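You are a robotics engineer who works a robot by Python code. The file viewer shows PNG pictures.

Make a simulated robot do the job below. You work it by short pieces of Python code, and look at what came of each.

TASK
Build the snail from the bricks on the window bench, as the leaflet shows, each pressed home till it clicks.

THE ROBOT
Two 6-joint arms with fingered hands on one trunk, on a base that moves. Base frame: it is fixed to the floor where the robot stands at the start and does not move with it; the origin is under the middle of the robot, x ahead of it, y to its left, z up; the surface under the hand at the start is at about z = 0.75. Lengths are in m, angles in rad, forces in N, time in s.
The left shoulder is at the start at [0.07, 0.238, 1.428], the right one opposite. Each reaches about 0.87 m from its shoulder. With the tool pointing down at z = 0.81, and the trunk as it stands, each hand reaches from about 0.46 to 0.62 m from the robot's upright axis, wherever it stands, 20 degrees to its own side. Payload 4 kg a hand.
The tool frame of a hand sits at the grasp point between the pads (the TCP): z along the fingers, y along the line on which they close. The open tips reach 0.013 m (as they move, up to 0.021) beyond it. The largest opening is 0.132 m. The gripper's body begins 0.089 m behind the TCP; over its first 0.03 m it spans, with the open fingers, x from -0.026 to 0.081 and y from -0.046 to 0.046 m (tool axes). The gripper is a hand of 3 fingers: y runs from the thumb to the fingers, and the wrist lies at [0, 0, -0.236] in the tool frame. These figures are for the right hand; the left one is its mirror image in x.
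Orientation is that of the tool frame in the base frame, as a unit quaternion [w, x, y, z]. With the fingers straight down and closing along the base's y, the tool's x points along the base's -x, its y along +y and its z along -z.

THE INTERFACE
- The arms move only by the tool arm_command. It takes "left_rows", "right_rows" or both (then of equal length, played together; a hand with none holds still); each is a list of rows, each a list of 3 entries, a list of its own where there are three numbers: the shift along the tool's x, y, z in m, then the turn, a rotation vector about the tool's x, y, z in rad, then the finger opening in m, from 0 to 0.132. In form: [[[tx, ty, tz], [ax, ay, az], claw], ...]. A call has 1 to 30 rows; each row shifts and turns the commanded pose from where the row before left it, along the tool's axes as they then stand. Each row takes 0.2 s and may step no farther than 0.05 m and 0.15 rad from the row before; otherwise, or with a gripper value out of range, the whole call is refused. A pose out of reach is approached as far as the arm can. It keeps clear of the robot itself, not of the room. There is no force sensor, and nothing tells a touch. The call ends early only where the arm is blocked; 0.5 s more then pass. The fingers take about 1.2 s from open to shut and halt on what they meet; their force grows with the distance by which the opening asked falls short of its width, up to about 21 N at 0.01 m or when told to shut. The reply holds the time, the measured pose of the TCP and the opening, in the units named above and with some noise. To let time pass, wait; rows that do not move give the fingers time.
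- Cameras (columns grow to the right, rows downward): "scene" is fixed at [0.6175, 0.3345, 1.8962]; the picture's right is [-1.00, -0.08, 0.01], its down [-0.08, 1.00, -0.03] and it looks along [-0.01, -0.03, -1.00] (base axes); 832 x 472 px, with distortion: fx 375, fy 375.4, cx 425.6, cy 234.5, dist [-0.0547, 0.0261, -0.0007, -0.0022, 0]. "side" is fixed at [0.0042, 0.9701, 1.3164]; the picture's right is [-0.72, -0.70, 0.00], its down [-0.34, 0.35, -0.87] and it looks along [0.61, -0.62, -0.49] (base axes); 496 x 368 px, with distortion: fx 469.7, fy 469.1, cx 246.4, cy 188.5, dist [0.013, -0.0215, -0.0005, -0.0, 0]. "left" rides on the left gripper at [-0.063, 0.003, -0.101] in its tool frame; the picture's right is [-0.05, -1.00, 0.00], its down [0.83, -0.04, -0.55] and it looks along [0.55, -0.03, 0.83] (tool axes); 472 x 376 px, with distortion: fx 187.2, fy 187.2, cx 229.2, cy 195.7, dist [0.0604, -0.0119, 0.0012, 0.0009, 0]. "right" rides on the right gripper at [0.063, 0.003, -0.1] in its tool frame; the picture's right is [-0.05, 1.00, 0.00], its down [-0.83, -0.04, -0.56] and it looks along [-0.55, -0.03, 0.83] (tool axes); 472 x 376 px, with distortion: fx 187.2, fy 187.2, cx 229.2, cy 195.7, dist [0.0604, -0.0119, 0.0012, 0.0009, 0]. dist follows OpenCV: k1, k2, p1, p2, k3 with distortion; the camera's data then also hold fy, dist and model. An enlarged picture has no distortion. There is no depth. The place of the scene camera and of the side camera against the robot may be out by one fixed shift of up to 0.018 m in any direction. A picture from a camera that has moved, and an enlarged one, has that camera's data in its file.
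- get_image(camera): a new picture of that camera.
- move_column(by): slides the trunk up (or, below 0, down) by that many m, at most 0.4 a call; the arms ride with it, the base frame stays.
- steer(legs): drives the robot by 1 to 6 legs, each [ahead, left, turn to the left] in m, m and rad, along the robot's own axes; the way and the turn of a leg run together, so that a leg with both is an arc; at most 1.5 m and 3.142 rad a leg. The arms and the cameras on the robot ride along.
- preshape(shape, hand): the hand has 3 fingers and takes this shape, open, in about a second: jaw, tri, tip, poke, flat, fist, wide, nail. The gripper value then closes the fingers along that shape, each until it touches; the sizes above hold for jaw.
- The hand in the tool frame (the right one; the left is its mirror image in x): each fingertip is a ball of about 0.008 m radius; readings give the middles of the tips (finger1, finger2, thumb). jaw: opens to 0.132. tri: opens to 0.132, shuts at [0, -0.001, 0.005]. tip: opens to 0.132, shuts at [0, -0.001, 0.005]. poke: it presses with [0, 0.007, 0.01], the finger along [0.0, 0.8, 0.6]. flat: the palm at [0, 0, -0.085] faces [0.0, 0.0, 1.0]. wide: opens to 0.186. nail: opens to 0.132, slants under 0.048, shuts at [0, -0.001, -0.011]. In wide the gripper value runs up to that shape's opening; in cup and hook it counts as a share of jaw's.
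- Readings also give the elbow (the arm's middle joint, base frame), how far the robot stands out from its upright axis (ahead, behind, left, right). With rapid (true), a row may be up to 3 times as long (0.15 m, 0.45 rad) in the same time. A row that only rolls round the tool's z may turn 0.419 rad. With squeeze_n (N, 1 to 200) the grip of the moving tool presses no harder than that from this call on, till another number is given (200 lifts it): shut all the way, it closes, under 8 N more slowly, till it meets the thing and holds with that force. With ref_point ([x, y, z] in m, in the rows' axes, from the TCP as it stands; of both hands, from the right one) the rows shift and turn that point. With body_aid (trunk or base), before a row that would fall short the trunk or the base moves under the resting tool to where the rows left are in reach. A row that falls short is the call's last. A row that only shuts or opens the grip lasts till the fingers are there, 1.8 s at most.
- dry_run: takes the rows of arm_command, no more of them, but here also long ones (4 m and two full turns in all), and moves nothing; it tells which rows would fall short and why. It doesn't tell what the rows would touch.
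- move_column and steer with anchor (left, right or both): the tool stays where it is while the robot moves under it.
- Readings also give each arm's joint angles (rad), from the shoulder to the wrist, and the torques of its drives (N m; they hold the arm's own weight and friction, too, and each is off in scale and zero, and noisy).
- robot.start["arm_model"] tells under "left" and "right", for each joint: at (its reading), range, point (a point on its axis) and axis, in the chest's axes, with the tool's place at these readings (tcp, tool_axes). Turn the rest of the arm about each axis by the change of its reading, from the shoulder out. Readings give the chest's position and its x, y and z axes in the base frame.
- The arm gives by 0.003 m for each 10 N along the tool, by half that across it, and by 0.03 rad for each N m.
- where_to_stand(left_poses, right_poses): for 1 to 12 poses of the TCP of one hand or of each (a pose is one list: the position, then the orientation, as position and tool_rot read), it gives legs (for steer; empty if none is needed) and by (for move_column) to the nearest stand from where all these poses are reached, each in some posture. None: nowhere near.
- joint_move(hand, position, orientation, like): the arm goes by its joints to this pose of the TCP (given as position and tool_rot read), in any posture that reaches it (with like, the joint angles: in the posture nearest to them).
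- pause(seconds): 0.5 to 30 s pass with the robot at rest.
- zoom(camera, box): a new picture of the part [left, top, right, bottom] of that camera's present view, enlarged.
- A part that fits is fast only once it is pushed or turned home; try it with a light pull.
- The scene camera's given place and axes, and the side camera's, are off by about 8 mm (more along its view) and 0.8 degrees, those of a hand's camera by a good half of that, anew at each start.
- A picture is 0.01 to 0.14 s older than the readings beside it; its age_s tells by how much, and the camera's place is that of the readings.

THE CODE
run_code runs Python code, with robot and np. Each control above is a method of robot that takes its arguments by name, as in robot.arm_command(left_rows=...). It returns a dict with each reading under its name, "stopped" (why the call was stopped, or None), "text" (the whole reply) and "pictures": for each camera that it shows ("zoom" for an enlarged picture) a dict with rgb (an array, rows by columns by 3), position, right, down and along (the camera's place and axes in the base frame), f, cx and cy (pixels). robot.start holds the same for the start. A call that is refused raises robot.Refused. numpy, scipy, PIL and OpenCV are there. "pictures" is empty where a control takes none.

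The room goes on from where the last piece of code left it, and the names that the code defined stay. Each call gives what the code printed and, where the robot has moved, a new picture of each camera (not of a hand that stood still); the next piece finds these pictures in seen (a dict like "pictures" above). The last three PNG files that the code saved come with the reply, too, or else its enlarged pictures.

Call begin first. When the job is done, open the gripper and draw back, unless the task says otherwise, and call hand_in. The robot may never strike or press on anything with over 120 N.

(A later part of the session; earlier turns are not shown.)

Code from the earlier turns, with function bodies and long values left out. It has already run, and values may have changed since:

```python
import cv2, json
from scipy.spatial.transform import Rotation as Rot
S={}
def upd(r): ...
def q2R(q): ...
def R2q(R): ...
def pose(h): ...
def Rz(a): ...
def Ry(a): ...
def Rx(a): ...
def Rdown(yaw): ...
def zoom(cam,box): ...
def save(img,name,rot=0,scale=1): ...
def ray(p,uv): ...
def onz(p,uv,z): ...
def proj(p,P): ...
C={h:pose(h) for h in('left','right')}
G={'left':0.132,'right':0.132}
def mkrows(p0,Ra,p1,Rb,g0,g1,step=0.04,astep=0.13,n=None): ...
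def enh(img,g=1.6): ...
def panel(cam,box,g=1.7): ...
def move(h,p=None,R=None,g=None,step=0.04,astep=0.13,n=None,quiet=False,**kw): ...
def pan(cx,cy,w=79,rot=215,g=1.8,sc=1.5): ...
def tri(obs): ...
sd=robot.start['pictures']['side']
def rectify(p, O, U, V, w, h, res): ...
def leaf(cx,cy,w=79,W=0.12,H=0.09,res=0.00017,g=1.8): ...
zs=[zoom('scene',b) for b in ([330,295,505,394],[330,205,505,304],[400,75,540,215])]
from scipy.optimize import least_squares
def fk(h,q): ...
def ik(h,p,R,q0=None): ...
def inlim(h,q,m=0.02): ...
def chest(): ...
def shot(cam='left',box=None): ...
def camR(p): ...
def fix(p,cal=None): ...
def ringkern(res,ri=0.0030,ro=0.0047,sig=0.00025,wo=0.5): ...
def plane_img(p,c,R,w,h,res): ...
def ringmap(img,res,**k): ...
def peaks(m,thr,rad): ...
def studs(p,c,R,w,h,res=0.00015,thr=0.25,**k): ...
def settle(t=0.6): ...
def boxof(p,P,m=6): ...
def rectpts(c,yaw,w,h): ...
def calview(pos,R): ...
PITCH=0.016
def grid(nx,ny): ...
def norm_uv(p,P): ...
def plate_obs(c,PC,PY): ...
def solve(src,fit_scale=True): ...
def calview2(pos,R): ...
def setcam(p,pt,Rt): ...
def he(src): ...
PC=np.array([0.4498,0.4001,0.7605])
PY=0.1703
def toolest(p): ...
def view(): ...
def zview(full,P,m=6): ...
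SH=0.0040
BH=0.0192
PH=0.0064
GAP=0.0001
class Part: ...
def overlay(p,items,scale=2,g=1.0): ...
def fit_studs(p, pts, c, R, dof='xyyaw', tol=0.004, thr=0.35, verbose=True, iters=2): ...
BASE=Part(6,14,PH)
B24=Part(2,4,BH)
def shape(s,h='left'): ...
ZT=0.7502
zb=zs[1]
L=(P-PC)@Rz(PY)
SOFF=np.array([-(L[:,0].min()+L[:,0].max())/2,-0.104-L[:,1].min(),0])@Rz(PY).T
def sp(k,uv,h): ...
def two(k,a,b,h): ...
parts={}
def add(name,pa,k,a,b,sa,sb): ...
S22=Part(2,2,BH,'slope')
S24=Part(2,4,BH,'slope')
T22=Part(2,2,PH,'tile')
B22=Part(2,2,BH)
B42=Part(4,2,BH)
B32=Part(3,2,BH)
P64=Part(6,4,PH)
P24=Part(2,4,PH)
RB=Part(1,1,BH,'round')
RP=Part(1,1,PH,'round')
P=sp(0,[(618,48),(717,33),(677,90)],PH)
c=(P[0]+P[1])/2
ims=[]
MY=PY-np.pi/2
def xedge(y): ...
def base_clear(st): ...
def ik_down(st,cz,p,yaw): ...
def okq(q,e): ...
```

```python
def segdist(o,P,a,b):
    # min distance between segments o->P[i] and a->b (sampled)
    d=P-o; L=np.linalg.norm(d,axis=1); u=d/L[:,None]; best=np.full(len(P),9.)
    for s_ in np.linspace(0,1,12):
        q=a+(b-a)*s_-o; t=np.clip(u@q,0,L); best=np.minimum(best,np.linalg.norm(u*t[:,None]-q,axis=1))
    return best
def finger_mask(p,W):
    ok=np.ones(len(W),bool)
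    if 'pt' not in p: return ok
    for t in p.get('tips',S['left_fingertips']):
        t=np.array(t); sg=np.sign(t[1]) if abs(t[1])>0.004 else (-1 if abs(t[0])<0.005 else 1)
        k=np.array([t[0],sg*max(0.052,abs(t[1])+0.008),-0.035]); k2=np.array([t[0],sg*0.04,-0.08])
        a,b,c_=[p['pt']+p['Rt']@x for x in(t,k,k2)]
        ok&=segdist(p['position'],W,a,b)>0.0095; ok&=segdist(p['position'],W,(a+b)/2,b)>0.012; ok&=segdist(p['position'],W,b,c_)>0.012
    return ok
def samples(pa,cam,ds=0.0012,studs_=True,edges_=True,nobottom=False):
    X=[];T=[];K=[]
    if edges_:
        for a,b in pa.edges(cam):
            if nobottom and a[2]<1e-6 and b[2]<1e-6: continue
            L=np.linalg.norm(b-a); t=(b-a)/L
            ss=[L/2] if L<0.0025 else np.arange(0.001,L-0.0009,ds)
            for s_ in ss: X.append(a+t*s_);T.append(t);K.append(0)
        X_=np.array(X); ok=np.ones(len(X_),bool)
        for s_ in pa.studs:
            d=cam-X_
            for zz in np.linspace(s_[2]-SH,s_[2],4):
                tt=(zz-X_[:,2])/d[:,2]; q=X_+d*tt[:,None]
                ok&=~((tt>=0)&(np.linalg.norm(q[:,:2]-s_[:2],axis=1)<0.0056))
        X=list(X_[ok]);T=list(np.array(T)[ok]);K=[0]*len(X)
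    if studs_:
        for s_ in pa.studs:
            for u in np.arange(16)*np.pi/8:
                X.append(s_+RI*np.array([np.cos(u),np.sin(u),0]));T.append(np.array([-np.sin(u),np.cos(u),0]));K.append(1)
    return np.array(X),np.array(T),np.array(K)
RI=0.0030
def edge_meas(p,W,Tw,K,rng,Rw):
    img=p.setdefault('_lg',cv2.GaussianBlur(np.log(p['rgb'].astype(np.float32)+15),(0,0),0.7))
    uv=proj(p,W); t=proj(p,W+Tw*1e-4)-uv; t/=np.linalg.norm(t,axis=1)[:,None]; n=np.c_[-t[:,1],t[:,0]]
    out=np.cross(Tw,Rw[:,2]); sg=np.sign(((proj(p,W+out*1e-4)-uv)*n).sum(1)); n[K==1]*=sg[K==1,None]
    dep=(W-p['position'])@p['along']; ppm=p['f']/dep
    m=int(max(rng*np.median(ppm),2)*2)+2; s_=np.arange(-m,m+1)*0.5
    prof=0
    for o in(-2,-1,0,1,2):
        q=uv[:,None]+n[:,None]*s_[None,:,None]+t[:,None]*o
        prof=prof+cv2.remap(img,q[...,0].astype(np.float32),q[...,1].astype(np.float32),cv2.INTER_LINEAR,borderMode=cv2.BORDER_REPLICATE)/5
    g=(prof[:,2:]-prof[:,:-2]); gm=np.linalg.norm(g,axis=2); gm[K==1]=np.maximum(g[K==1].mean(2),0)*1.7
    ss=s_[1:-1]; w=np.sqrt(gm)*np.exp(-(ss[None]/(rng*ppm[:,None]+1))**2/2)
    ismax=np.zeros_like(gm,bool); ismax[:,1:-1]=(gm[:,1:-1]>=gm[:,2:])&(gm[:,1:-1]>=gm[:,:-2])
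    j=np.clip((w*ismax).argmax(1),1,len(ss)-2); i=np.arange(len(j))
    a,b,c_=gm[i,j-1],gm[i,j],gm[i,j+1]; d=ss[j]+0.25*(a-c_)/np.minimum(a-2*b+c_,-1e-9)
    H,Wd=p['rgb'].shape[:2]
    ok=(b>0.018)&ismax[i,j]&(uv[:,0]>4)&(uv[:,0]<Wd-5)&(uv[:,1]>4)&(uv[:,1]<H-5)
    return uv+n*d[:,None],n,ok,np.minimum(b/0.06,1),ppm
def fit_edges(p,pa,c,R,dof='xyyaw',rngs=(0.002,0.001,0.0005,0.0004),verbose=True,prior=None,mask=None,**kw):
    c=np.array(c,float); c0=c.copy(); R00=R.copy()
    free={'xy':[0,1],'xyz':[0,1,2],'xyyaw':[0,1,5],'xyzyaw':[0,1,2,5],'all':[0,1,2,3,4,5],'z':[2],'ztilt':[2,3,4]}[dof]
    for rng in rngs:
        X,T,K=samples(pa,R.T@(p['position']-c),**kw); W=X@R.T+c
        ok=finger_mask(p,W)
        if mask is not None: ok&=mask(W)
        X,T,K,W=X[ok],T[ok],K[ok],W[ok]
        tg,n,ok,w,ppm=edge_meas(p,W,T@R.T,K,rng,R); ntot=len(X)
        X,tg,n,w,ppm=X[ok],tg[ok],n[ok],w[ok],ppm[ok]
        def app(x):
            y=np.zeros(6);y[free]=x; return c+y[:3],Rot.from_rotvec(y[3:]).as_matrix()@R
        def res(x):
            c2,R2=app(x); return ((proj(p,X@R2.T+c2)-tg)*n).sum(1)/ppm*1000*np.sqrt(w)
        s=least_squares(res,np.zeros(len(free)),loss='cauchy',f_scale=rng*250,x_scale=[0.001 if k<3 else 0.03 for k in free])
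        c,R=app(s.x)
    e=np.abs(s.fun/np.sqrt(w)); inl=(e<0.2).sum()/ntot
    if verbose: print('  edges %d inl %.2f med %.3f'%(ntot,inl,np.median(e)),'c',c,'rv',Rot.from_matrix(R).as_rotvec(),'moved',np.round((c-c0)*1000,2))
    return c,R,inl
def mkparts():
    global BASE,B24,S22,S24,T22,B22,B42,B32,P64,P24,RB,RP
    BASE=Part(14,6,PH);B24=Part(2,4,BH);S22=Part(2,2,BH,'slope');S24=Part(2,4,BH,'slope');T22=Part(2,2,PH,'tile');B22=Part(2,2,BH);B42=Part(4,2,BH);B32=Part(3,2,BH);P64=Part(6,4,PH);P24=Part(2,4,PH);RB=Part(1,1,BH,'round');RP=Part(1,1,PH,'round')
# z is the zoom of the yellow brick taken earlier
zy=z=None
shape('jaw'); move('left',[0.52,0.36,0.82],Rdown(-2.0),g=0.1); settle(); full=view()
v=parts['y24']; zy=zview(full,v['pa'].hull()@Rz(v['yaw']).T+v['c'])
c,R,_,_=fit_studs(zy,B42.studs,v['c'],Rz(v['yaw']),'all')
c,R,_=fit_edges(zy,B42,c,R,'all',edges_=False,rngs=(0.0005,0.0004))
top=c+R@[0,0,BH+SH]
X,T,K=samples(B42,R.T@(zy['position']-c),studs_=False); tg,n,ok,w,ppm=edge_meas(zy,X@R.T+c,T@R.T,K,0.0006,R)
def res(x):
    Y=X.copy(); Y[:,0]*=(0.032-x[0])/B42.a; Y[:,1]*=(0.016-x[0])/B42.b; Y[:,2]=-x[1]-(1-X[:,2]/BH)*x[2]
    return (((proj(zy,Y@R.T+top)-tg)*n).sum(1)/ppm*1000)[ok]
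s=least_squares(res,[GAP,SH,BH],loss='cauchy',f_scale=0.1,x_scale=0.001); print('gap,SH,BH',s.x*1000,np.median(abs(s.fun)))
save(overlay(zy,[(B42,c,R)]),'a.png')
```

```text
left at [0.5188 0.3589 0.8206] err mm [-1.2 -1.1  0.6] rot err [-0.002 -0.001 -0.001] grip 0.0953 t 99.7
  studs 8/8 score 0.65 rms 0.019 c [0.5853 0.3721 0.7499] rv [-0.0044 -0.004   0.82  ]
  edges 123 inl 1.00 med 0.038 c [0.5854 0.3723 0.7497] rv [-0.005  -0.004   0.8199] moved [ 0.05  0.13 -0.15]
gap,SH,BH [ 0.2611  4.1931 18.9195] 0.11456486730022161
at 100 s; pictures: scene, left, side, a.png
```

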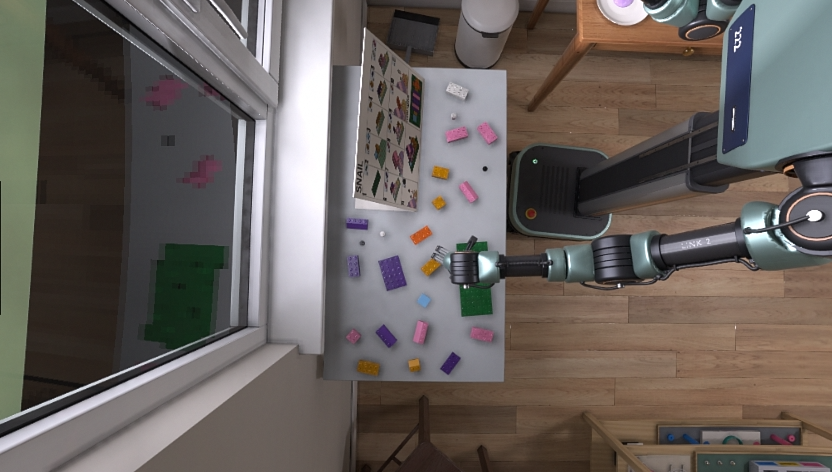

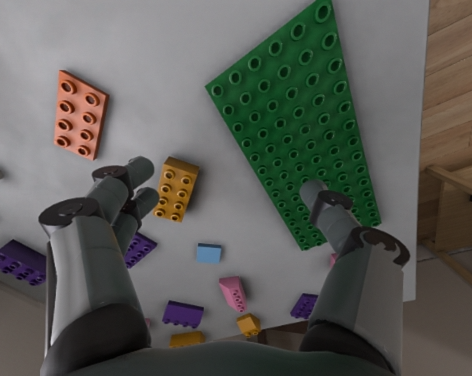

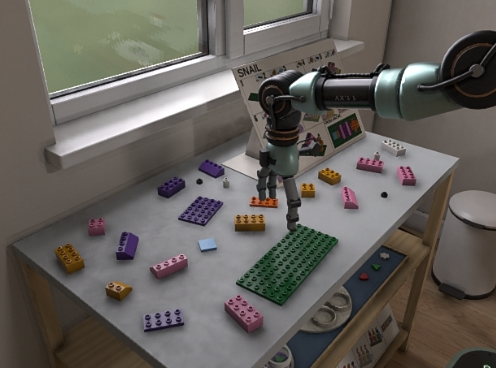

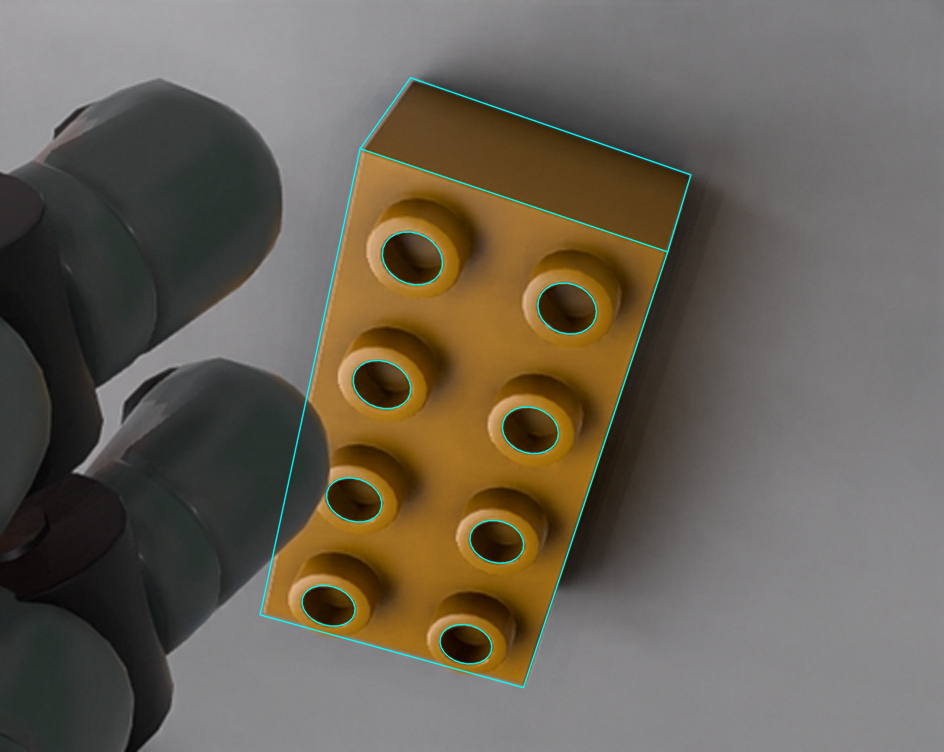

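```python
GAP=0.0002; SH=0.0042; mkparts()
for v in parts.values():
    o=v['pa']; v['pa']=[q for q in(B24,S22,S24,T22,B22,B42,B32,P64,P24,RB,RP) if (q.nx,q.ny,q.h,q.kind)==(o.nx,o.ny,o.h,o.kind)][0]
ZT=0.7500
def stand(): return tuple(S['robot x, y, heading'])
def find_stand(c,yaws,ref=None,zs_=(0.012,0.13),clear=0.03,czs=(1.40,1.33,1.27),dmax=0.60):
    ref=stand() if ref is None else ref; cand=[]
    for cz in czs:
      for h in np.arange(-1.5,0.31,0.1):
        for x in np.arange(-0.06,0.13,0.02):
          for y in np.arange(0.0,0.56,0.04):
            if base_clear((x,y,h))<clear: continue
            pl=Rz(h).T@(c-[x,y,0]); d=np.linalg.norm([pl[0]-0.068,pl[1]-0.237,ZT+zs_[0]+0.236-cz])
            if pl[1]<0.2 or not 0.42<d<dmax: continue
            cand.append((np.hypot(x-ref[0],y-ref[1])+0.35*abs(h-ref[2])+1.0*abs(cz-1.40)+2*max(0,d-0.57),(x,y,h),cz))
    cand.sort(key=lambda t:t[0])
    for cost,st,cz in cand[:400]:
        qs=[ik_down(st,cz,np.r_[c[:2],ZT+z_],0.0) for z_ in zs_]
        for yaw in yaws:
            if all(okq(q+[0,0,0,0,0,0,yaw],e) and abs(q[6]+yaw)<2.8 for q,e in qs): return np.round(st,3),cz,yaw,qs[0][0]+[0,0,0,0,0,0,yaw]
def resync(h='left'):
    settle(0.6)
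    if h=='left':
        f=view(); C['left']=(f['pt'],f['Rt'])
    else: C[h]=pose(h)
def hand_safe(p):
    return p[2]>0.86 and (p[0]<0.56 or (p[1]>0.36 and p[0]<0.765))
def goto(st,cz=None,force=False):
    x,y,h=stand(); pl=Rz(h).T@(pose('left')[0]-[x,y,0]); best=None
    for order in('tr','rt'):
        mid=(st[0],st[1],h) if order=='tr' else (x,y,st[2]); path=[np.array(a)+(np.array(b)-a)*s_ for a,b in(((x,y,h),mid),(mid,st)) for s_ in np.linspace(0,1,12)]
        cl=min(base_clear(s_) for s_ in path); safe=all(hand_safe(Rz(s_[2])@pl+[s_[0],s_[1],0]) for s_ in path)
        if (safe or force) and cl>0.02 and(best is None or cl>best[0]): best=(cl,order)
    assert best,'no safe path'
    d=np.array([st[0]-x,st[1]-y,0]); dh=st[2]-h
    if best[1]=='tr': e=Rz(h).T@d; legs=[[e[0],e[1],0],[0,0,dh]]
    else: e=Rz(st[2]).T@d; legs=[[0,0,dh],[e[0],e[1],0]]
    legs=[[float(a) for a in l] for l in legs if np.abs(l).max()>0.008]
    if legs:
        r=upd(robot.steer(legs=legs)); 
        if r['stopped']: print('STEER STOPPED',r['stopped'])
    if cz is not None and abs(cz-S['chest position'][2])>0.01:
        r=upd(robot.move_column(by=float(cz-S['chest position'][2]),anchor='left'))
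        if r['stopped']: print('COLUMN',r['stopped'])
    resync(); print('stand',stand(),'chest z',S['chest position'][2],'hand',C['left'][0],'clear',round(base_clear(stand()),3))
def cyaw():
    R=C['left'][1]; y=np.arctan2(-R[1,0],-R[0,0]); ref=S['left_joint angles'][6]-1.57+stand()[2]
    return y+2*np.pi*np.round((ref-y)/2/np.pi)
def fly(p,yaw,g=None,quiet=False,**kw):
    y0=cyaw(); p0=C['left'][0]; n=int(np.ceil(abs(yaw-y0)/2.5)) or 1
    for i in range(1,n+1):
        r=move('left',p0+(np.array(p)-p0)*i/n,Rdown(y0+(yaw-y0)*i/n),g=g,quiet=quiet or i<n,**kw)
        assert not r['bad'],'move fell short'
    return r
v=parts['yslope']; print(find_stand(v['c'],[v['yaw'],v['yaw']-2*np.pi]))
BUILD=(0.0,0.10,-0.1)
for p in([0.467,0.30,0.81],[0.467,0.30,0.93],[0.435,0.48,0.77],[0.45,0.40,0.93]): print(ik_down(BUILD,1.40,p,MY))
```

```text
(array([ 0.04,  0.28, -0.4 ]), 1.33, np.float64(-4.430653248197412), array([ 0.0027,  0.8034,  0.    ,  1.1302,  0.853 , -1.2758, -2.7869]))
(array([ 0.0976,  0.0216,  0.    ,  1.4423,  0.0229, -1.5428,  0.2674]), np.float64(3.539295388657662e-14))
(array([ 0.1223,  0.0308,  0.    ,  1.7941,  0.034 , -1.9191,  0.278 ]), np.float64(4.590078842025451e-12))
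(array([ 0.0025,  0.4351,  0.    ,  1.288 ,  0.4516, -1.3203,  0.1482]), np.float64(2.81884675274707e-15))
(array([ 0.0273,  0.4097,  0.    ,  1.8344,  0.4274, -1.8418,  0.3786]), np.float64(3.691778743205405e-11))
at 100 s; pictures: none, as the robot has not moved
```

```python
fly([0.45,0.40,0.90],-2.0,g=0.056)
goto((0.04,0.28,-0.4),1.33)
v=parts['yslope']; yaw=v['yaw']-2*np.pi
fly(v['c']+[0,0,0.10],yaw)
fly(v['c']+[0,0,0.055],yaw)
settle(); full=view(); print(S['left_joint angles'])
z=zview(full,v['pa'].hull()@Rz(v['yaw']).T+v['c'],m=14)
save(overlay(z,[(v['pa'],v['c'],Rz(v['yaw']))]),'a.png')
```

```text
left at [0.4487 0.3993 0.9017] err mm [-1.3 -0.7  1.7] rot err [-0.002 -0.001 -0.001] grip 0.0618 t 101.4
stand (0.0397, 0.2842, -0.401) chest z 1.3318 hand [0.6114 0.4778 0.9008] clear 0.036
left at [0.6109 0.6712 0.8484] err mm [ 0.2 -1.7 -1.8] rot err [-0.004  0.005 -0.001] grip 0.056 t 111.6
left at [0.6118 0.6736 0.8061] err mm [1.1 0.7 0.9] rot err [ 0.003  0.    -0.001] grip 0.056 t 112.5
[-0.091, 0.918, 0.0, 1.312, 0.949, -1.326, -2.672]
at 113 s; pictures: scene, right, left, side, a.png
```

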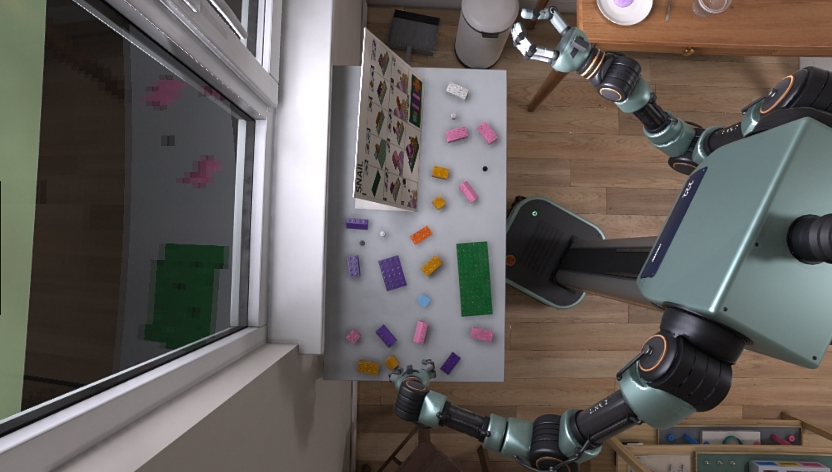

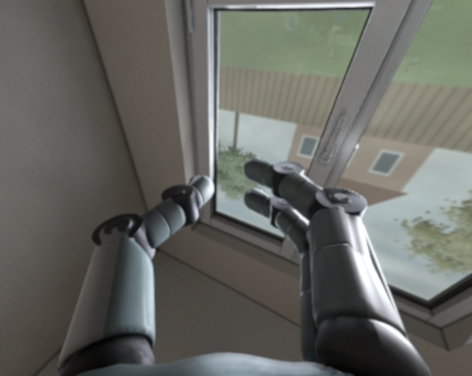

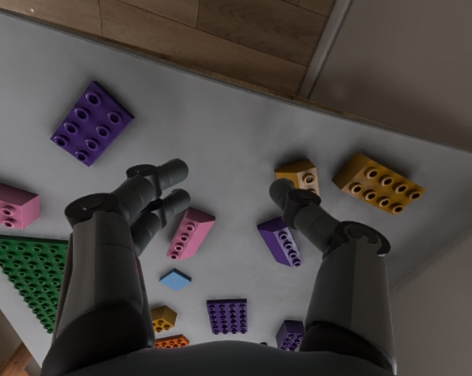

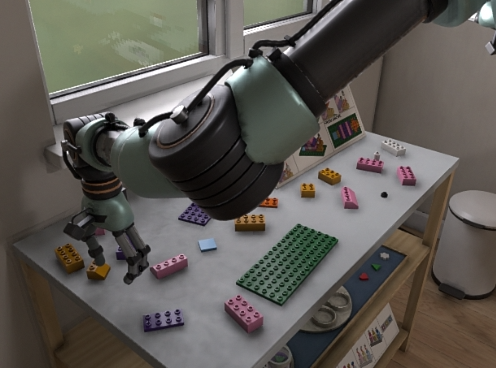

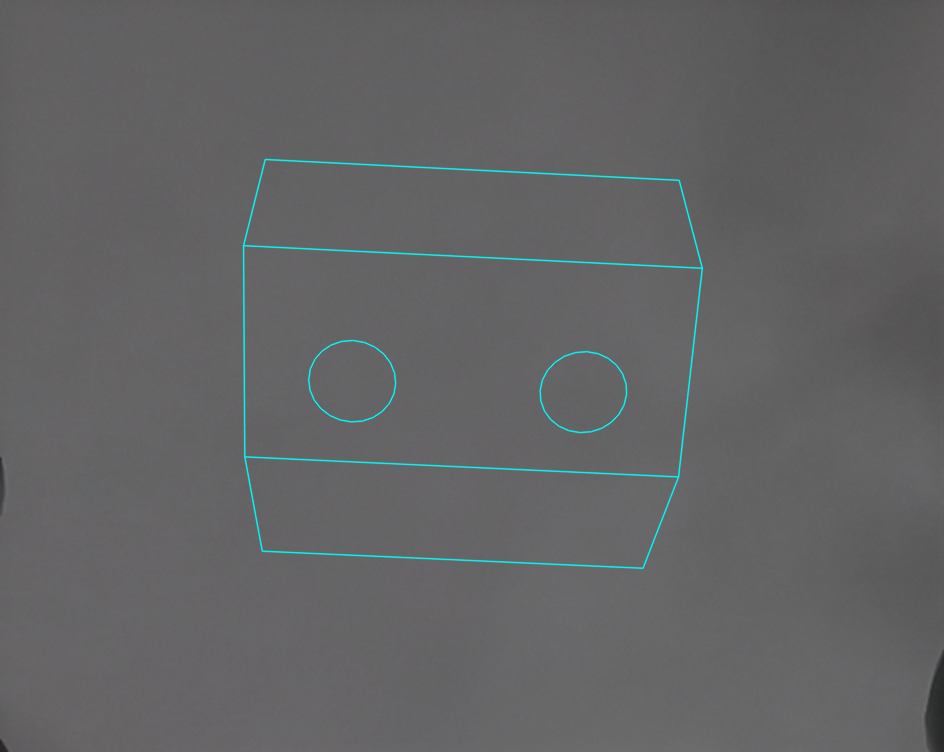

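```python
fly([0.60,0.665,0.85],yaw); settle(); full=view()
def scene_check(box=(335,290,510,389),name='b.png',scale=1.3):
    z=dict(zoom('scene',box)); z['position']=z['position']+SOFF
    save(overlay(z,[(v['pa'],v['c'],Rz(v['yaw'])) for v in parts.values()]+[(BASE,np.r_[PC[:2],ZT],Rz(MY))],scale=scale),name); return z
zz=scene_check()
z=zview(full,rectpts(np.array([0.68,0.665,0.76]),0,0.06,0.06))
save(enh(z['rgb'],1.4),'a.png',scale=2)
```

```text
left at [0.6019 0.6636 0.8508] err mm [ 1.9 -1.4  0.8] rot err [ 0.006 -0.002 -0.001] grip 0.056 t 114.2
at 115 s; pictures: scene, left, side, b.png, a.png
```

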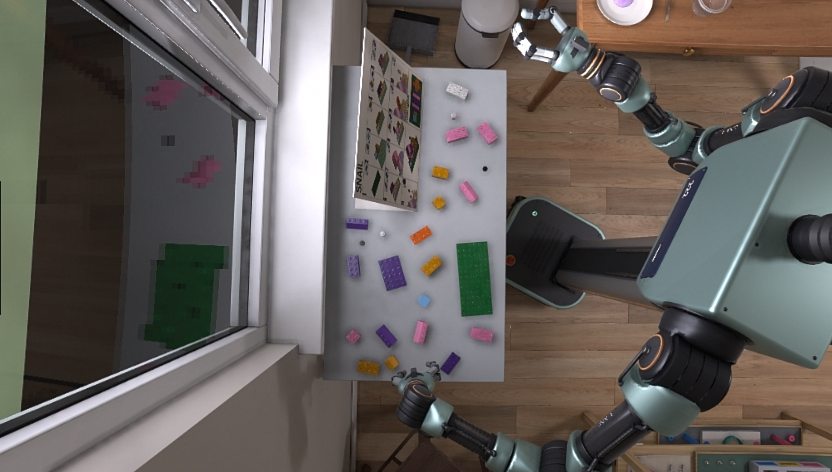

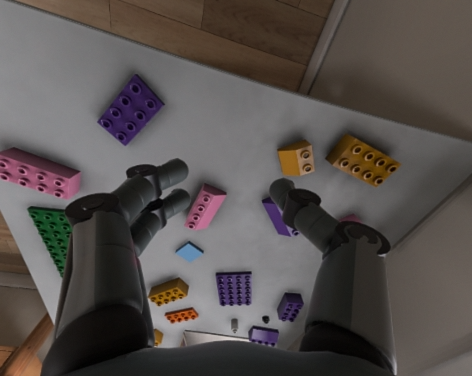

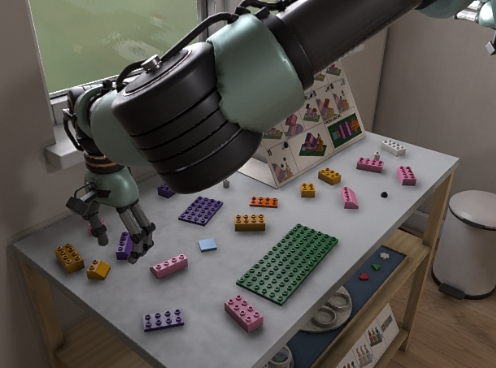

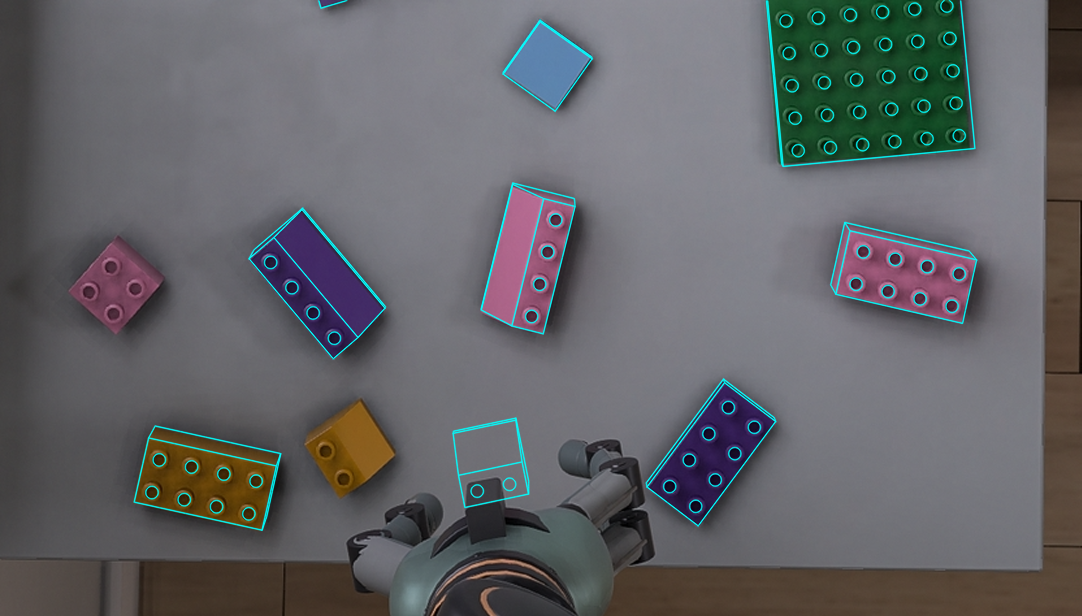

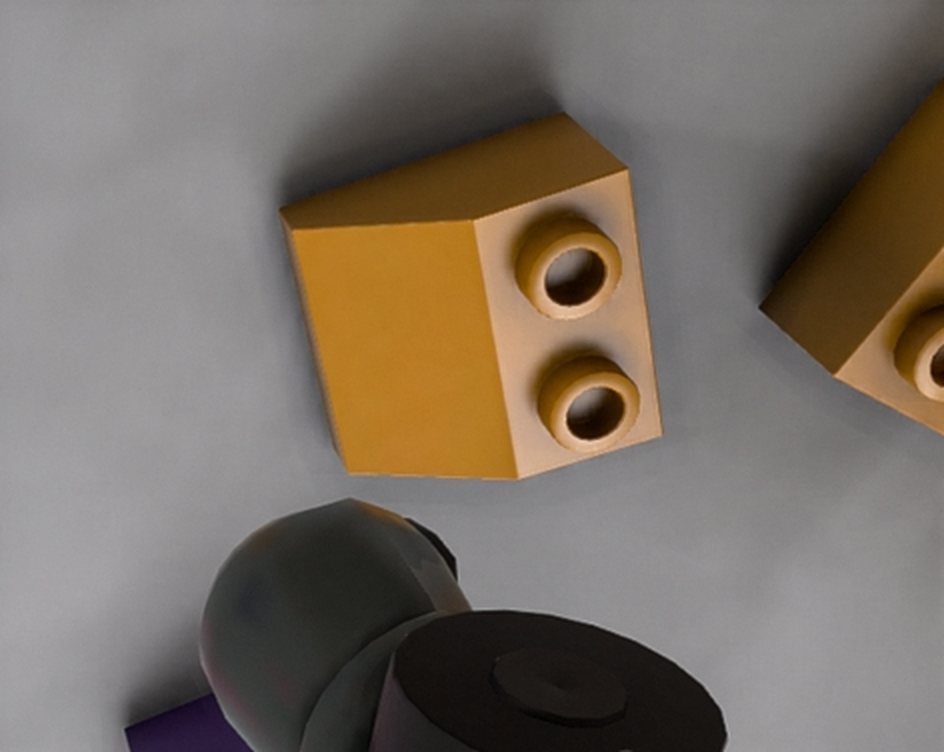

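```python
P=onz(z,np.array([[575,276],[595,413]])/2,ZT+BH+SH); print(P)
d=P[0]-P[1]; yaw_=np.arctan2(d[1],d[0])-np.pi/2; c=P.mean(0)-Rz(yaw_)@[0.008,0,BH+SH]
c,R,_=fit_edges(z,S22,c,Rz(yaw_),'xyzyaw')
def yawof(R): return np.arctan2(R[1,0],R[0,0])
parts['yslope'].update(c=c,yaw=yawof(R))
ims=[overlay(z,[(S22,c,R)],scale=1.5,g=1.3)]
def refit(name,full,dof='xyyaw',rngs=(0.004,0.002,0.001,0.0005,0.0004),verbose=True):
    v=parts[name]; z=zview(full,v['pa'].hull()@Rz(v['yaw']).T+v['c'],m=10)
    c,R,inl=fit_edges(z,v['pa'],v['c'],Rz(v['yaw']),dof,rngs=rngs,verbose=verbose)
    return z,c,R,inl
z2,c2,R2,inl=refit('y24far',full); ims.append(overlay(z2,[(B42,c2,R2)],scale=1.5,g=1.3)); parts['y24far'].update(c=c2,yaw=yawof(R2))
save(np.hstack(ims),'a.png')
tc=setcam(full,np.zeros(3),np.eye(3))
for uv,x in(((141,170),-0.021),((97,202),-0.022),((302,196),-0.009),((360,238),-0.010)):
    d=ray(tc,uv)[0]; print(tc['position']+d*(x-tc['position'][0])/d[0])
print(S['left_fingertips'])
```

```text
[[0.6773 0.6858 0.7734]
 [0.6873 0.6734 0.7734]]
  edges 232 inl 0.76 med 0.065 c [0.6783 0.6736 0.7457] rv [0.     0.     0.6802] moved [ 2.18 -0.98 -4.34]
  edges 322 inl 0.43 med 0.126 c [0.7443 0.6922 0.7502] rv [ 0.      0.     -0.1291] moved [-3.94  1.34  0.  ]
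[-0.021   0.0478 -0.0154]
[-0.022   0.0521 -0.0466]
[-0.009  -0.0423 -0.0154]
[-0.01   -0.0556 -0.0485]
[[-0.0117, 0.0352, 0.0052], [0.0118, 0.0351, 0.004], [-0.0004, -0.0375, 0.0043]]
at 115 s; pictures: a.png
```

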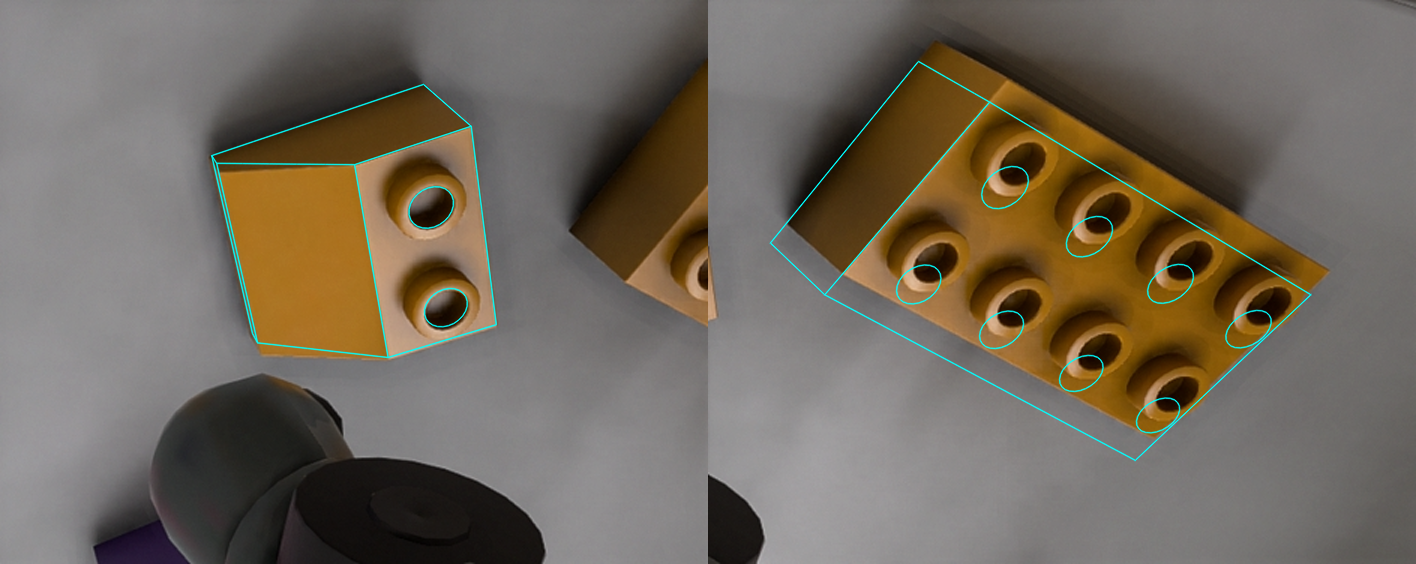

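```python
for LIP in(0.005,0.0058,0.0064,0.007,0.008):
    S22=Part(2,2,BH,'slope'); print(LIP,end=' '); c,R,_=fit_edges(z,S22,np.r_[parts['yslope']['c'][:2],ZT],Rz(0.68),'xyzyaw')
LIP=0.0064
def remake():
    mkparts()
    for v in parts.values():
        o=v['pa']; v['pa']=[q for q in(B24,S22,S24,T22,B22,B42,B32,P64,P24,RB,RP) if (q.nx,q.ny,q.h,q.kind)==(o.nx,o.ny,o.h,o.kind)][0]
remake()
def refit(name,full,dof='xyyaw',verbose=True,tol=0.0075,store=True):
    v=parts[name]; pa=v['pa']; c=np.r_[v['c'][:2],ZT]; R=Rz(v['yaw'])
    z=zview(full,pa.hull()@R.T+c,m=10); rngs=(0.005,0.003,0.002,0.001,0.0005,0.0004)
    if len(pa.studs):
        o=fit_studs(z,pa.studs,c,R,'xyyaw',tol=tol,verbose=False,thr=0.4)
        if o: c,R=o[:2]; rngs=(0.0012,0.0007,0.0004)
    if pa.kind=='round': dof=dof.replace('yaw','')
    c,R,inl=fit_edges(z,pa,c,R,dof,rngs=rngs,verbose=False)
    if verbose: print(' ',name,'inl %.2f'%inl,c,'yaw %.4f'%yawof(R),'shift mm',np.round((c-v['c'])*1000,1),'dyaw %.3f'%((yawof(R)-v['yaw']+np.pi)%(2*np.pi)-np.pi))
    if store and inl>0.55: v.update(c=c,yaw=yawof(R))
    return z,c,R,inl
ims=[]
parts['y24far']['c']=np.array([0.745,0.696,ZT])
for n in('yslope','y24far','pslope_a','kslope_a','p24','pink_a'):
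    z2,c2,R2,inl=refit(n,full); ims.append(overlay(z2,[(parts[n]['pa'],c2,R2)],scale=1,g=1.3))
save(np.vstack([np.hstack(ims[:3]),np.hstack(ims[3:])]),'a.png')
```

```text
0.005   edges 232 inl 0.81 med 0.070 c [0.6775 0.6739 0.7473] rv [0.     0.     0.6825] moved [-0.74  0.26 -2.7 ]
0.0058   edges 232 inl 0.85 med 0.078 c [0.6772 0.6739 0.7478] rv [0.     0.     0.6852] moved [-1.03  0.36 -2.17]
0.0064   edges 232 inl 0.91 med 0.069 c [0.6771 0.674  0.7479] rv [0.    0.    0.683] moved [-1.15  0.37 -2.08]
0.007   edges 234 inl 0.82 med 0.058 c [0.677  0.674  0.7481] rv [0.     0.     0.6806] moved [-1.28  0.4  -1.92]
0.008   edges 234 inl 0.74 med 0.082 c [0.678  0.6737 0.7462] rv [0.     0.     0.6767] moved [-0.31  0.11 -3.78]
  yslope inl 0.82 [0.6762 0.6744 0.75  ] yaw 0.6853 shift mm [-2.   0.8  4.3] dyaw 0.005
  y24far inl 0.76 [0.7446 0.6959 0.75  ] yaw -0.1235 shift mm [-0.4 -0.1  0. ] dyaw 0.006
  pslope_a inl 0.83 [0.7009 0.5965 0.75  ] yaw 0.8075 shift mm [-1.6  4.2 -0.2] dyaw 0.024
  kslope_a inl 0.74 [0.5986 0.5745 0.75  ] yaw 2.9931 shift mm [-1.9  2.4 -0.2] dyaw 0.019
  p24 inl 0.59 [0.4983 0.6622 0.75  ] yaw -0.5467 shift mm [-4.2  0.6 -0.2] dyaw 0.020
  pink_a inl 0.69 [0.4126 0.5638 0.75  ] yaw 1.4388 shift mm [-2.7 -1.2 -0.2] dyaw 0.014
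at 115 s; pictures: a.png
```

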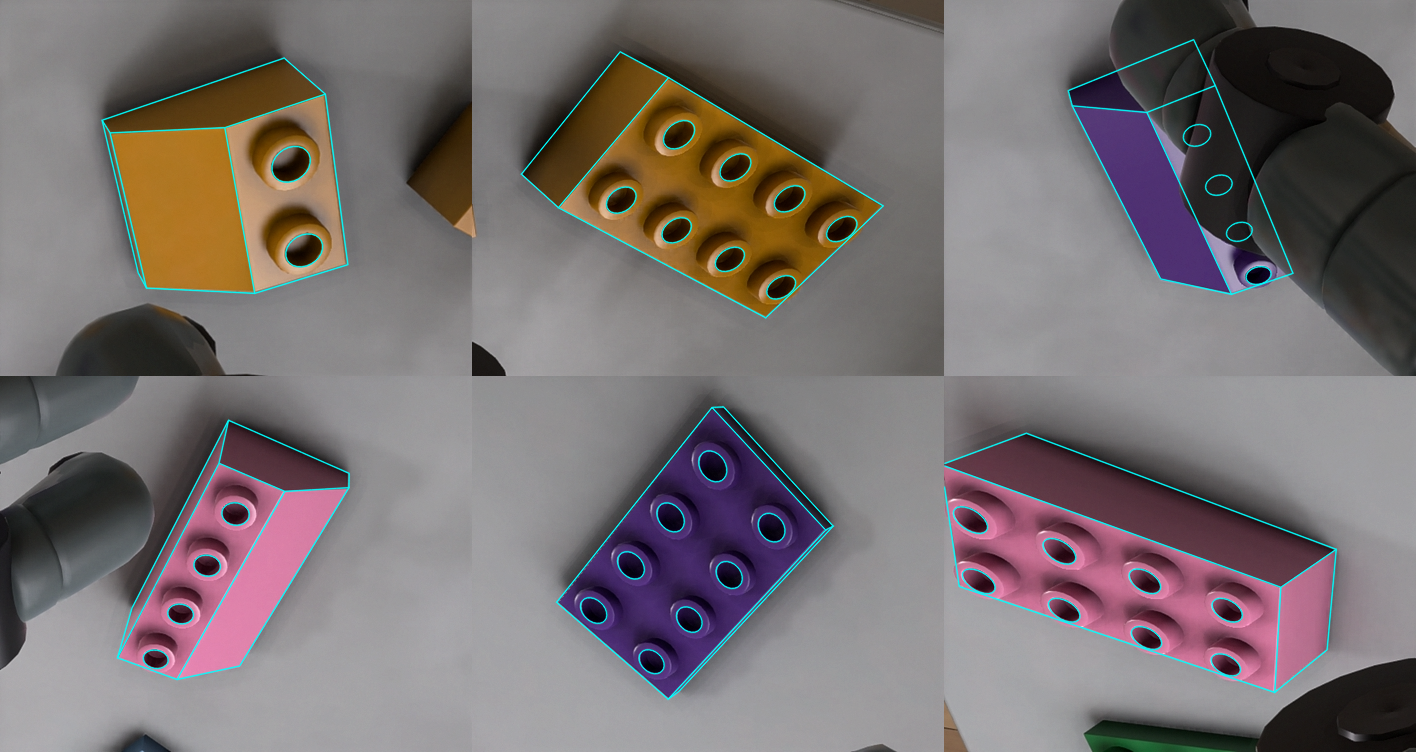

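```python
add('spare_k22',B22,0,(165,271),(168,326),(-.5,-.5),(.5,.5)); add('spare_p24',B24,1,(142,383),(189,492),(.5,-1.5),(-.5,1.5))
def finger_spheres(g):
    out=[]
    for x,sg,yt in((-0.012,1,g/2+0.008),(0.012,1,g/2+0.008),(0,-1,g/2+0.009)):
        yd=yt+np.interp(g,[0,0.056,0.1],[0.018,0.011,0.005]); ym=max(0.048,yd+0.004)
        a,b,c_=np.array([x,sg*yt,0.005]),np.array([x,sg*yd,-0.015]),np.array([x,sg*ym,-0.047])
        for s_ in np.linspace(0,1,5): out.append(np.r_[a+(b-a)*s_,0.0085+0.002*s_])
        for s_ in np.linspace(0.25,1,4): out.append(np.r_[b+(c_-b)*s_,0.011])
    return np.array(out)
def clearance(p,yaw,g,skip=()):
    sp_=finger_spheres(g); W=sp_[:,:3]@Rdown(yaw).T+p; out=[]
    items=[(n,v['pa'],v['c'],v['yaw']) for n,v in parts.items() if n not in skip]+[('base',BASE,np.r_[PC[:2],ZT],MY)]
    for n,pa,c,y in items:
        L=(W-c)@Rz(y); top=pa.h+SH
        d=np.c_[np.maximum(abs(L[:,0])-pa.a,0),np.maximum(abs(L[:,1])-pa.b,0),np.maximum(L[:,2]-top,0)]
        out.append((round(float((np.linalg.norm(d,axis=1)-sp_[:,3]).min()*1000),1),n))
    return sorted(out)[:3]
v=parts['yslope']; gp=v['c']+Rz(v['yaw'])@[0.0015,0,0.015]
for g in(0.04,0.044,0.05): print(g,clearance(gp,v['yaw'],g,('yslope',)))
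print(ik_down(stand(),1.33,gp,v['yaw']),ik_down(stand(),1.33,gp+[0,0,0.1],v['yaw']))
print(find_stand(v['c'],[v['yaw']]))
```

```text
spare_k22 [0.8002 0.6002 0.75  ] 0.926 len ratio 1.017
spare_p24 [0.8173 0.3903 0.75  ] 0.17 len ratio 0.986
0.04 [(10.3, 'pslope_a'), (26.3, 'y24far'), (75.9, 'spare_k22')]
0.044 [(10.1, 'pslope_a'), (27.2, 'y24far'), (74.9, 'spare_k22')]
0.05 [(9.8, 'pslope_a'), (28.7, 'y24far'), (72.9, 'spare_k22')]
(array([ 0.3905,  0.6959,  0.    ,  0.7054,  0.6688, -1.276 ,  2.1213]), np.float64(7.909558550531912e-09)) (array([ 0.2368,  0.8755,  0.    ,  1.1213,  0.8451, -1.5145,  2.3163]), np.float64(7.837958735876407e-13))
(array([ 0.04,  0.28, -0.4 ]), 1.27, np.float64(0.6853287135625228), array([ 0.274 ,  0.8014,  0.    ,  0.9819,  0.7744, -1.4263,  2.2409]))
at 115 s; pictures: none, as the robot has not moved
```

```python
def look():
    settle(0.5); f=view(); C['left']=(f['pt'],f['Rt']); return f
def near(yaw,ref): return yaw+2*np.pi*np.round((ref-yaw)/2/np.pi)
def approach(name,yaw,g,x0=0.0,hz=0.048,via=0.10):
    v=parts[name]
    fly(v['c']+[0,0,via],yaw,g=g,quiet=True); f=look(); z,c,R,inl=refit(name,f)
    if inl<0.55: save(overlay(z,[(v['pa'],c,R)]),'a.png'); raise Exception('part not found')
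    k=np.round((yaw-v['yaw'])/np.pi) if v['pa'].kind!='round' else None
    if k is not None: yaw=v['yaw']+k*np.pi
    fly(v['c']+Rz(v['yaw'])@[x0,0,hz],yaw,quiet=True); f=look(); z,c,R,inl=refit(name,f)
    save(overlay(z,[(v['pa'],c,R)],scale=1.3,g=1.2),'a.png')
    assert inl>0.55
    if k is not None: yaw=v['yaw']+k*np.pi
    return yaw
def inhand(pa,c,R,f=None,dof='all',rngs=(0.0025,0.0015,0.0007,0.0004),verbose=True):
    f=f or look(); z=zview(f,pa.hull()@R.T+c,m=8)
    if len(pa.studs)>=4:
        o=fit_studs(z,pa.studs,c,R,'xyyaw',tol=0.005,verbose=False,thr=0.4)
        if o: c,R=o[:2]
    c,R,inl=fit_edges(z,pa,c,R,dof,rngs=rngs,verbose=False)
    ct=f['Rt'].T@(c-f['pt']); Rt=f['Rt'].T@R
    if verbose: print('  in hand: inl %.2f'%inl,'c(tool mm)',np.round(ct*1000,2),'tilt(world)',np.round(Rot.from_matrix(R@Rz(yawof(R)).T).as_rotvec()[:2],4),'yaw-hand %.4f'%((yawof(R)-cyaw()+np.pi)%(2*np.pi)-np.pi),'z %.4f'%c[2])
    return f,z,c,R,ct,Rt,inl
name='yslope'; v=parts[name]
yaw=approach(name,v['yaw'],0.046,x0=0.0015)
gp=v['c']+Rz(v['yaw'])@[0.0015,0,0.0148]
fly(gp,yaw,step=0.012); f=look(); z,c,R,inl=refit(name,f,'xyzyaw',store=False)
print('rel',Rz(yaw).T@(c-f['pt'])*1000)
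save(overlay(z,[(v['pa'],c,R)],scale=1.5,g=1.2),'b.png')
```

```text
yslope inl 0.94 [0.676  0.6752 0.75  ] yaw 0.6787 shift mm [-0.2  0.8  0. ] dyaw -0.007
  yslope inl 0.82 [0.6751 0.6755 0.75  ] yaw 0.6812 shift mm [-0.8  0.3  0. ] dyaw 0.002
left at [0.6795 0.6771 0.7645] err mm [ 3.2  0.7 -0.3] rot err [-0.001 -0.004  0.002] grip 0.0461 t 127.3
  yslope inl 0.89 [0.6755 0.6752 0.7502] yaw 0.6818 shift mm [ 0.4 -0.2  0.2] dyaw 0.001
rel [ -4.4044   0.8349 -15.3444]
at 128 s; pictures: scene, left, side, a.png, b.png
```

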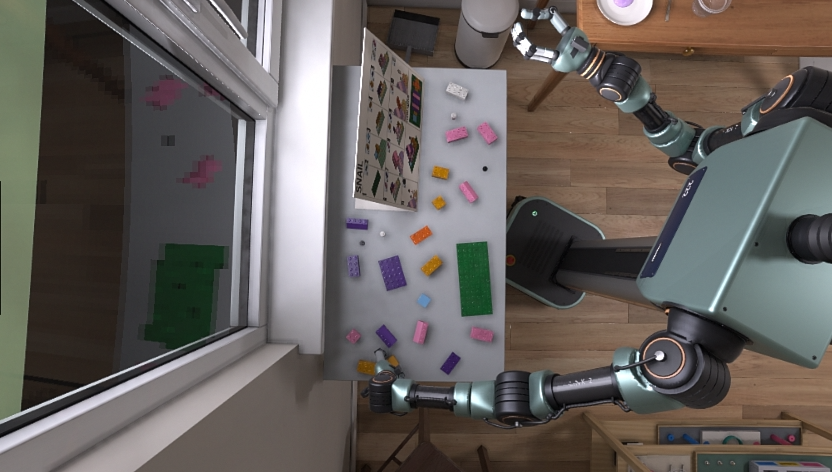

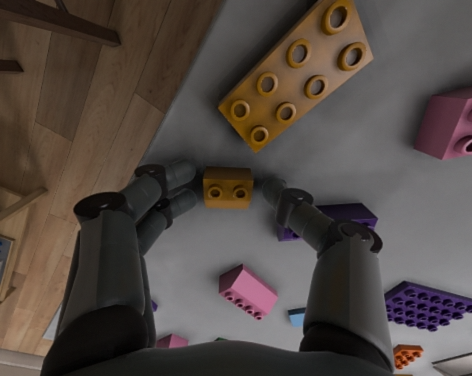

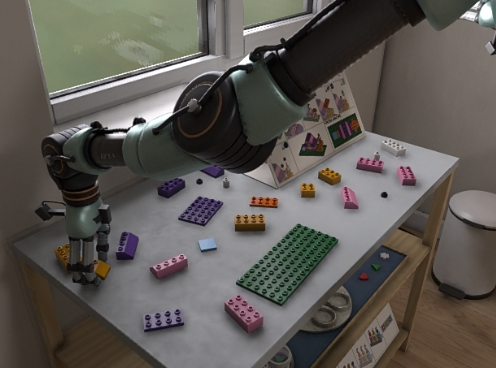

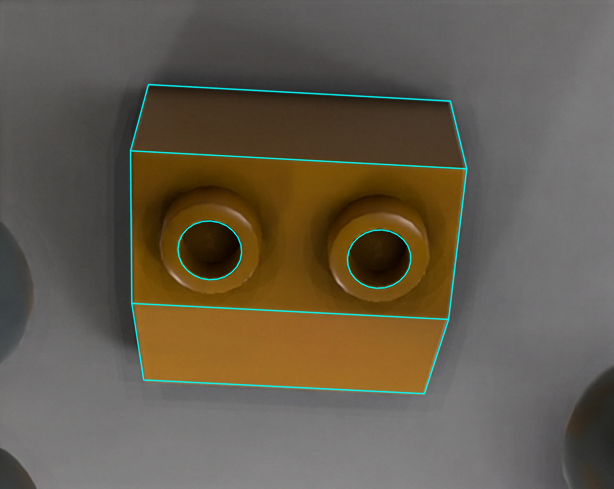

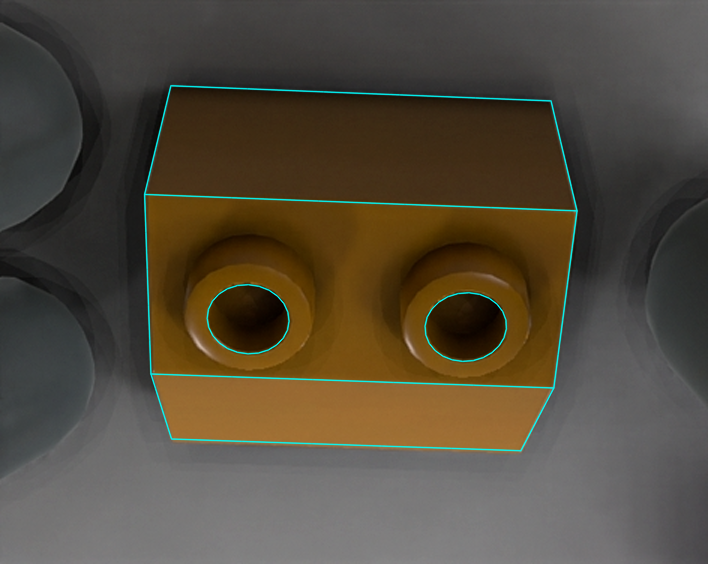

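```python
def servo_grasp(name,yaw,x0,hz,tol=0.0005,n=4,y0=0.0):
    v=parts[name]
    for i in range(n):
        f=look(); z,c,R,inl=refit(name,f,'xyzyaw' if v['pa'].kind!='round' else 'xyz',verbose=False,store=False)
        assert inl>0.5
        c[2]=np.clip(c[2],ZT-0.001,ZT+0.001)
        if v['pa'].kind!='round': yaw=yawof(R)+np.pi*np.round((yaw-yawof(R))/np.pi)
        gp=c+R@[x0,y0,hz]; e=gp-f['pt']; print('  grasp err',np.round(Rz(yaw).T@e*1000,2),'dyaw %.3f'%(yaw-cyaw()),'inl %.2f z %.4f'%(inl,c[2]))
        v.update(c=np.r_[c[:2],ZT],yaw=yawof(R))
        if np.abs(e).max()<tol and abs(yaw-cyaw())<0.012: break
        fly(gp,yaw,quiet=True,step=0.01)
    return yaw,c,R
def close(sq):
    r=move('left',g=0.0,squeeze_n=sq,quiet=True); settle(0.5); print('  grip',S['left_grip_width'],S['left_fingertips']); return r
yaw,c,R=servo_grasp(name,yaw,0.0015,0.0148)
close(10)
f,z,c,R,ct,Rt,inl=inhand(S22,c,R)
fly(C['left'][0]+[0,0,0.03],yaw,step=0.008)
f=look(); f,z,c,R,ct,Rt,inl=inhand(S22,f['pt']+f['Rt']@ct,f['Rt']@Rt,f)
save(overlay(z,[(S22,c,R)],scale=1.5,g=1.2),'a.png'); print(S['left_grip_width'],S['chest position'])
```

```text
grasp err [-2.24  1.21 -0.97] dyaw 0.007 inl 0.88 z 0.7497
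  grasp err [ 0.24 -0.09 -0.11] dyaw -0.001 inl 0.87 z 0.7490
  grip 0.0284 [[-0.0116, 0.0225, 0.0048], [0.0119, 0.0218, 0.0051], [0.0001, -0.022, 0.003]]
  in hand: inl 0.99 c(tool mm) [ 0.98 -0.16 14.14] tilt(world) [-0.0164  0.0004] yaw-hand -0.0037 z 0.7497
left at [0.6773 0.6772 0.7919] err mm [ 1.3  1.4 -1.9] rot err [-0.001 -0.003  0.002] grip 0.0284 t 133.0
  in hand: inl 0.99 c(tool mm) [ 1.1  -0.17 14.35] tilt(world) [-0.0199 -0.0011] yaw-hand -0.0026 z 0.7782
0.0284 [0.044, 0.2832, 1.3316]
at 134 s; pictures: scene, left, side, a.png
```

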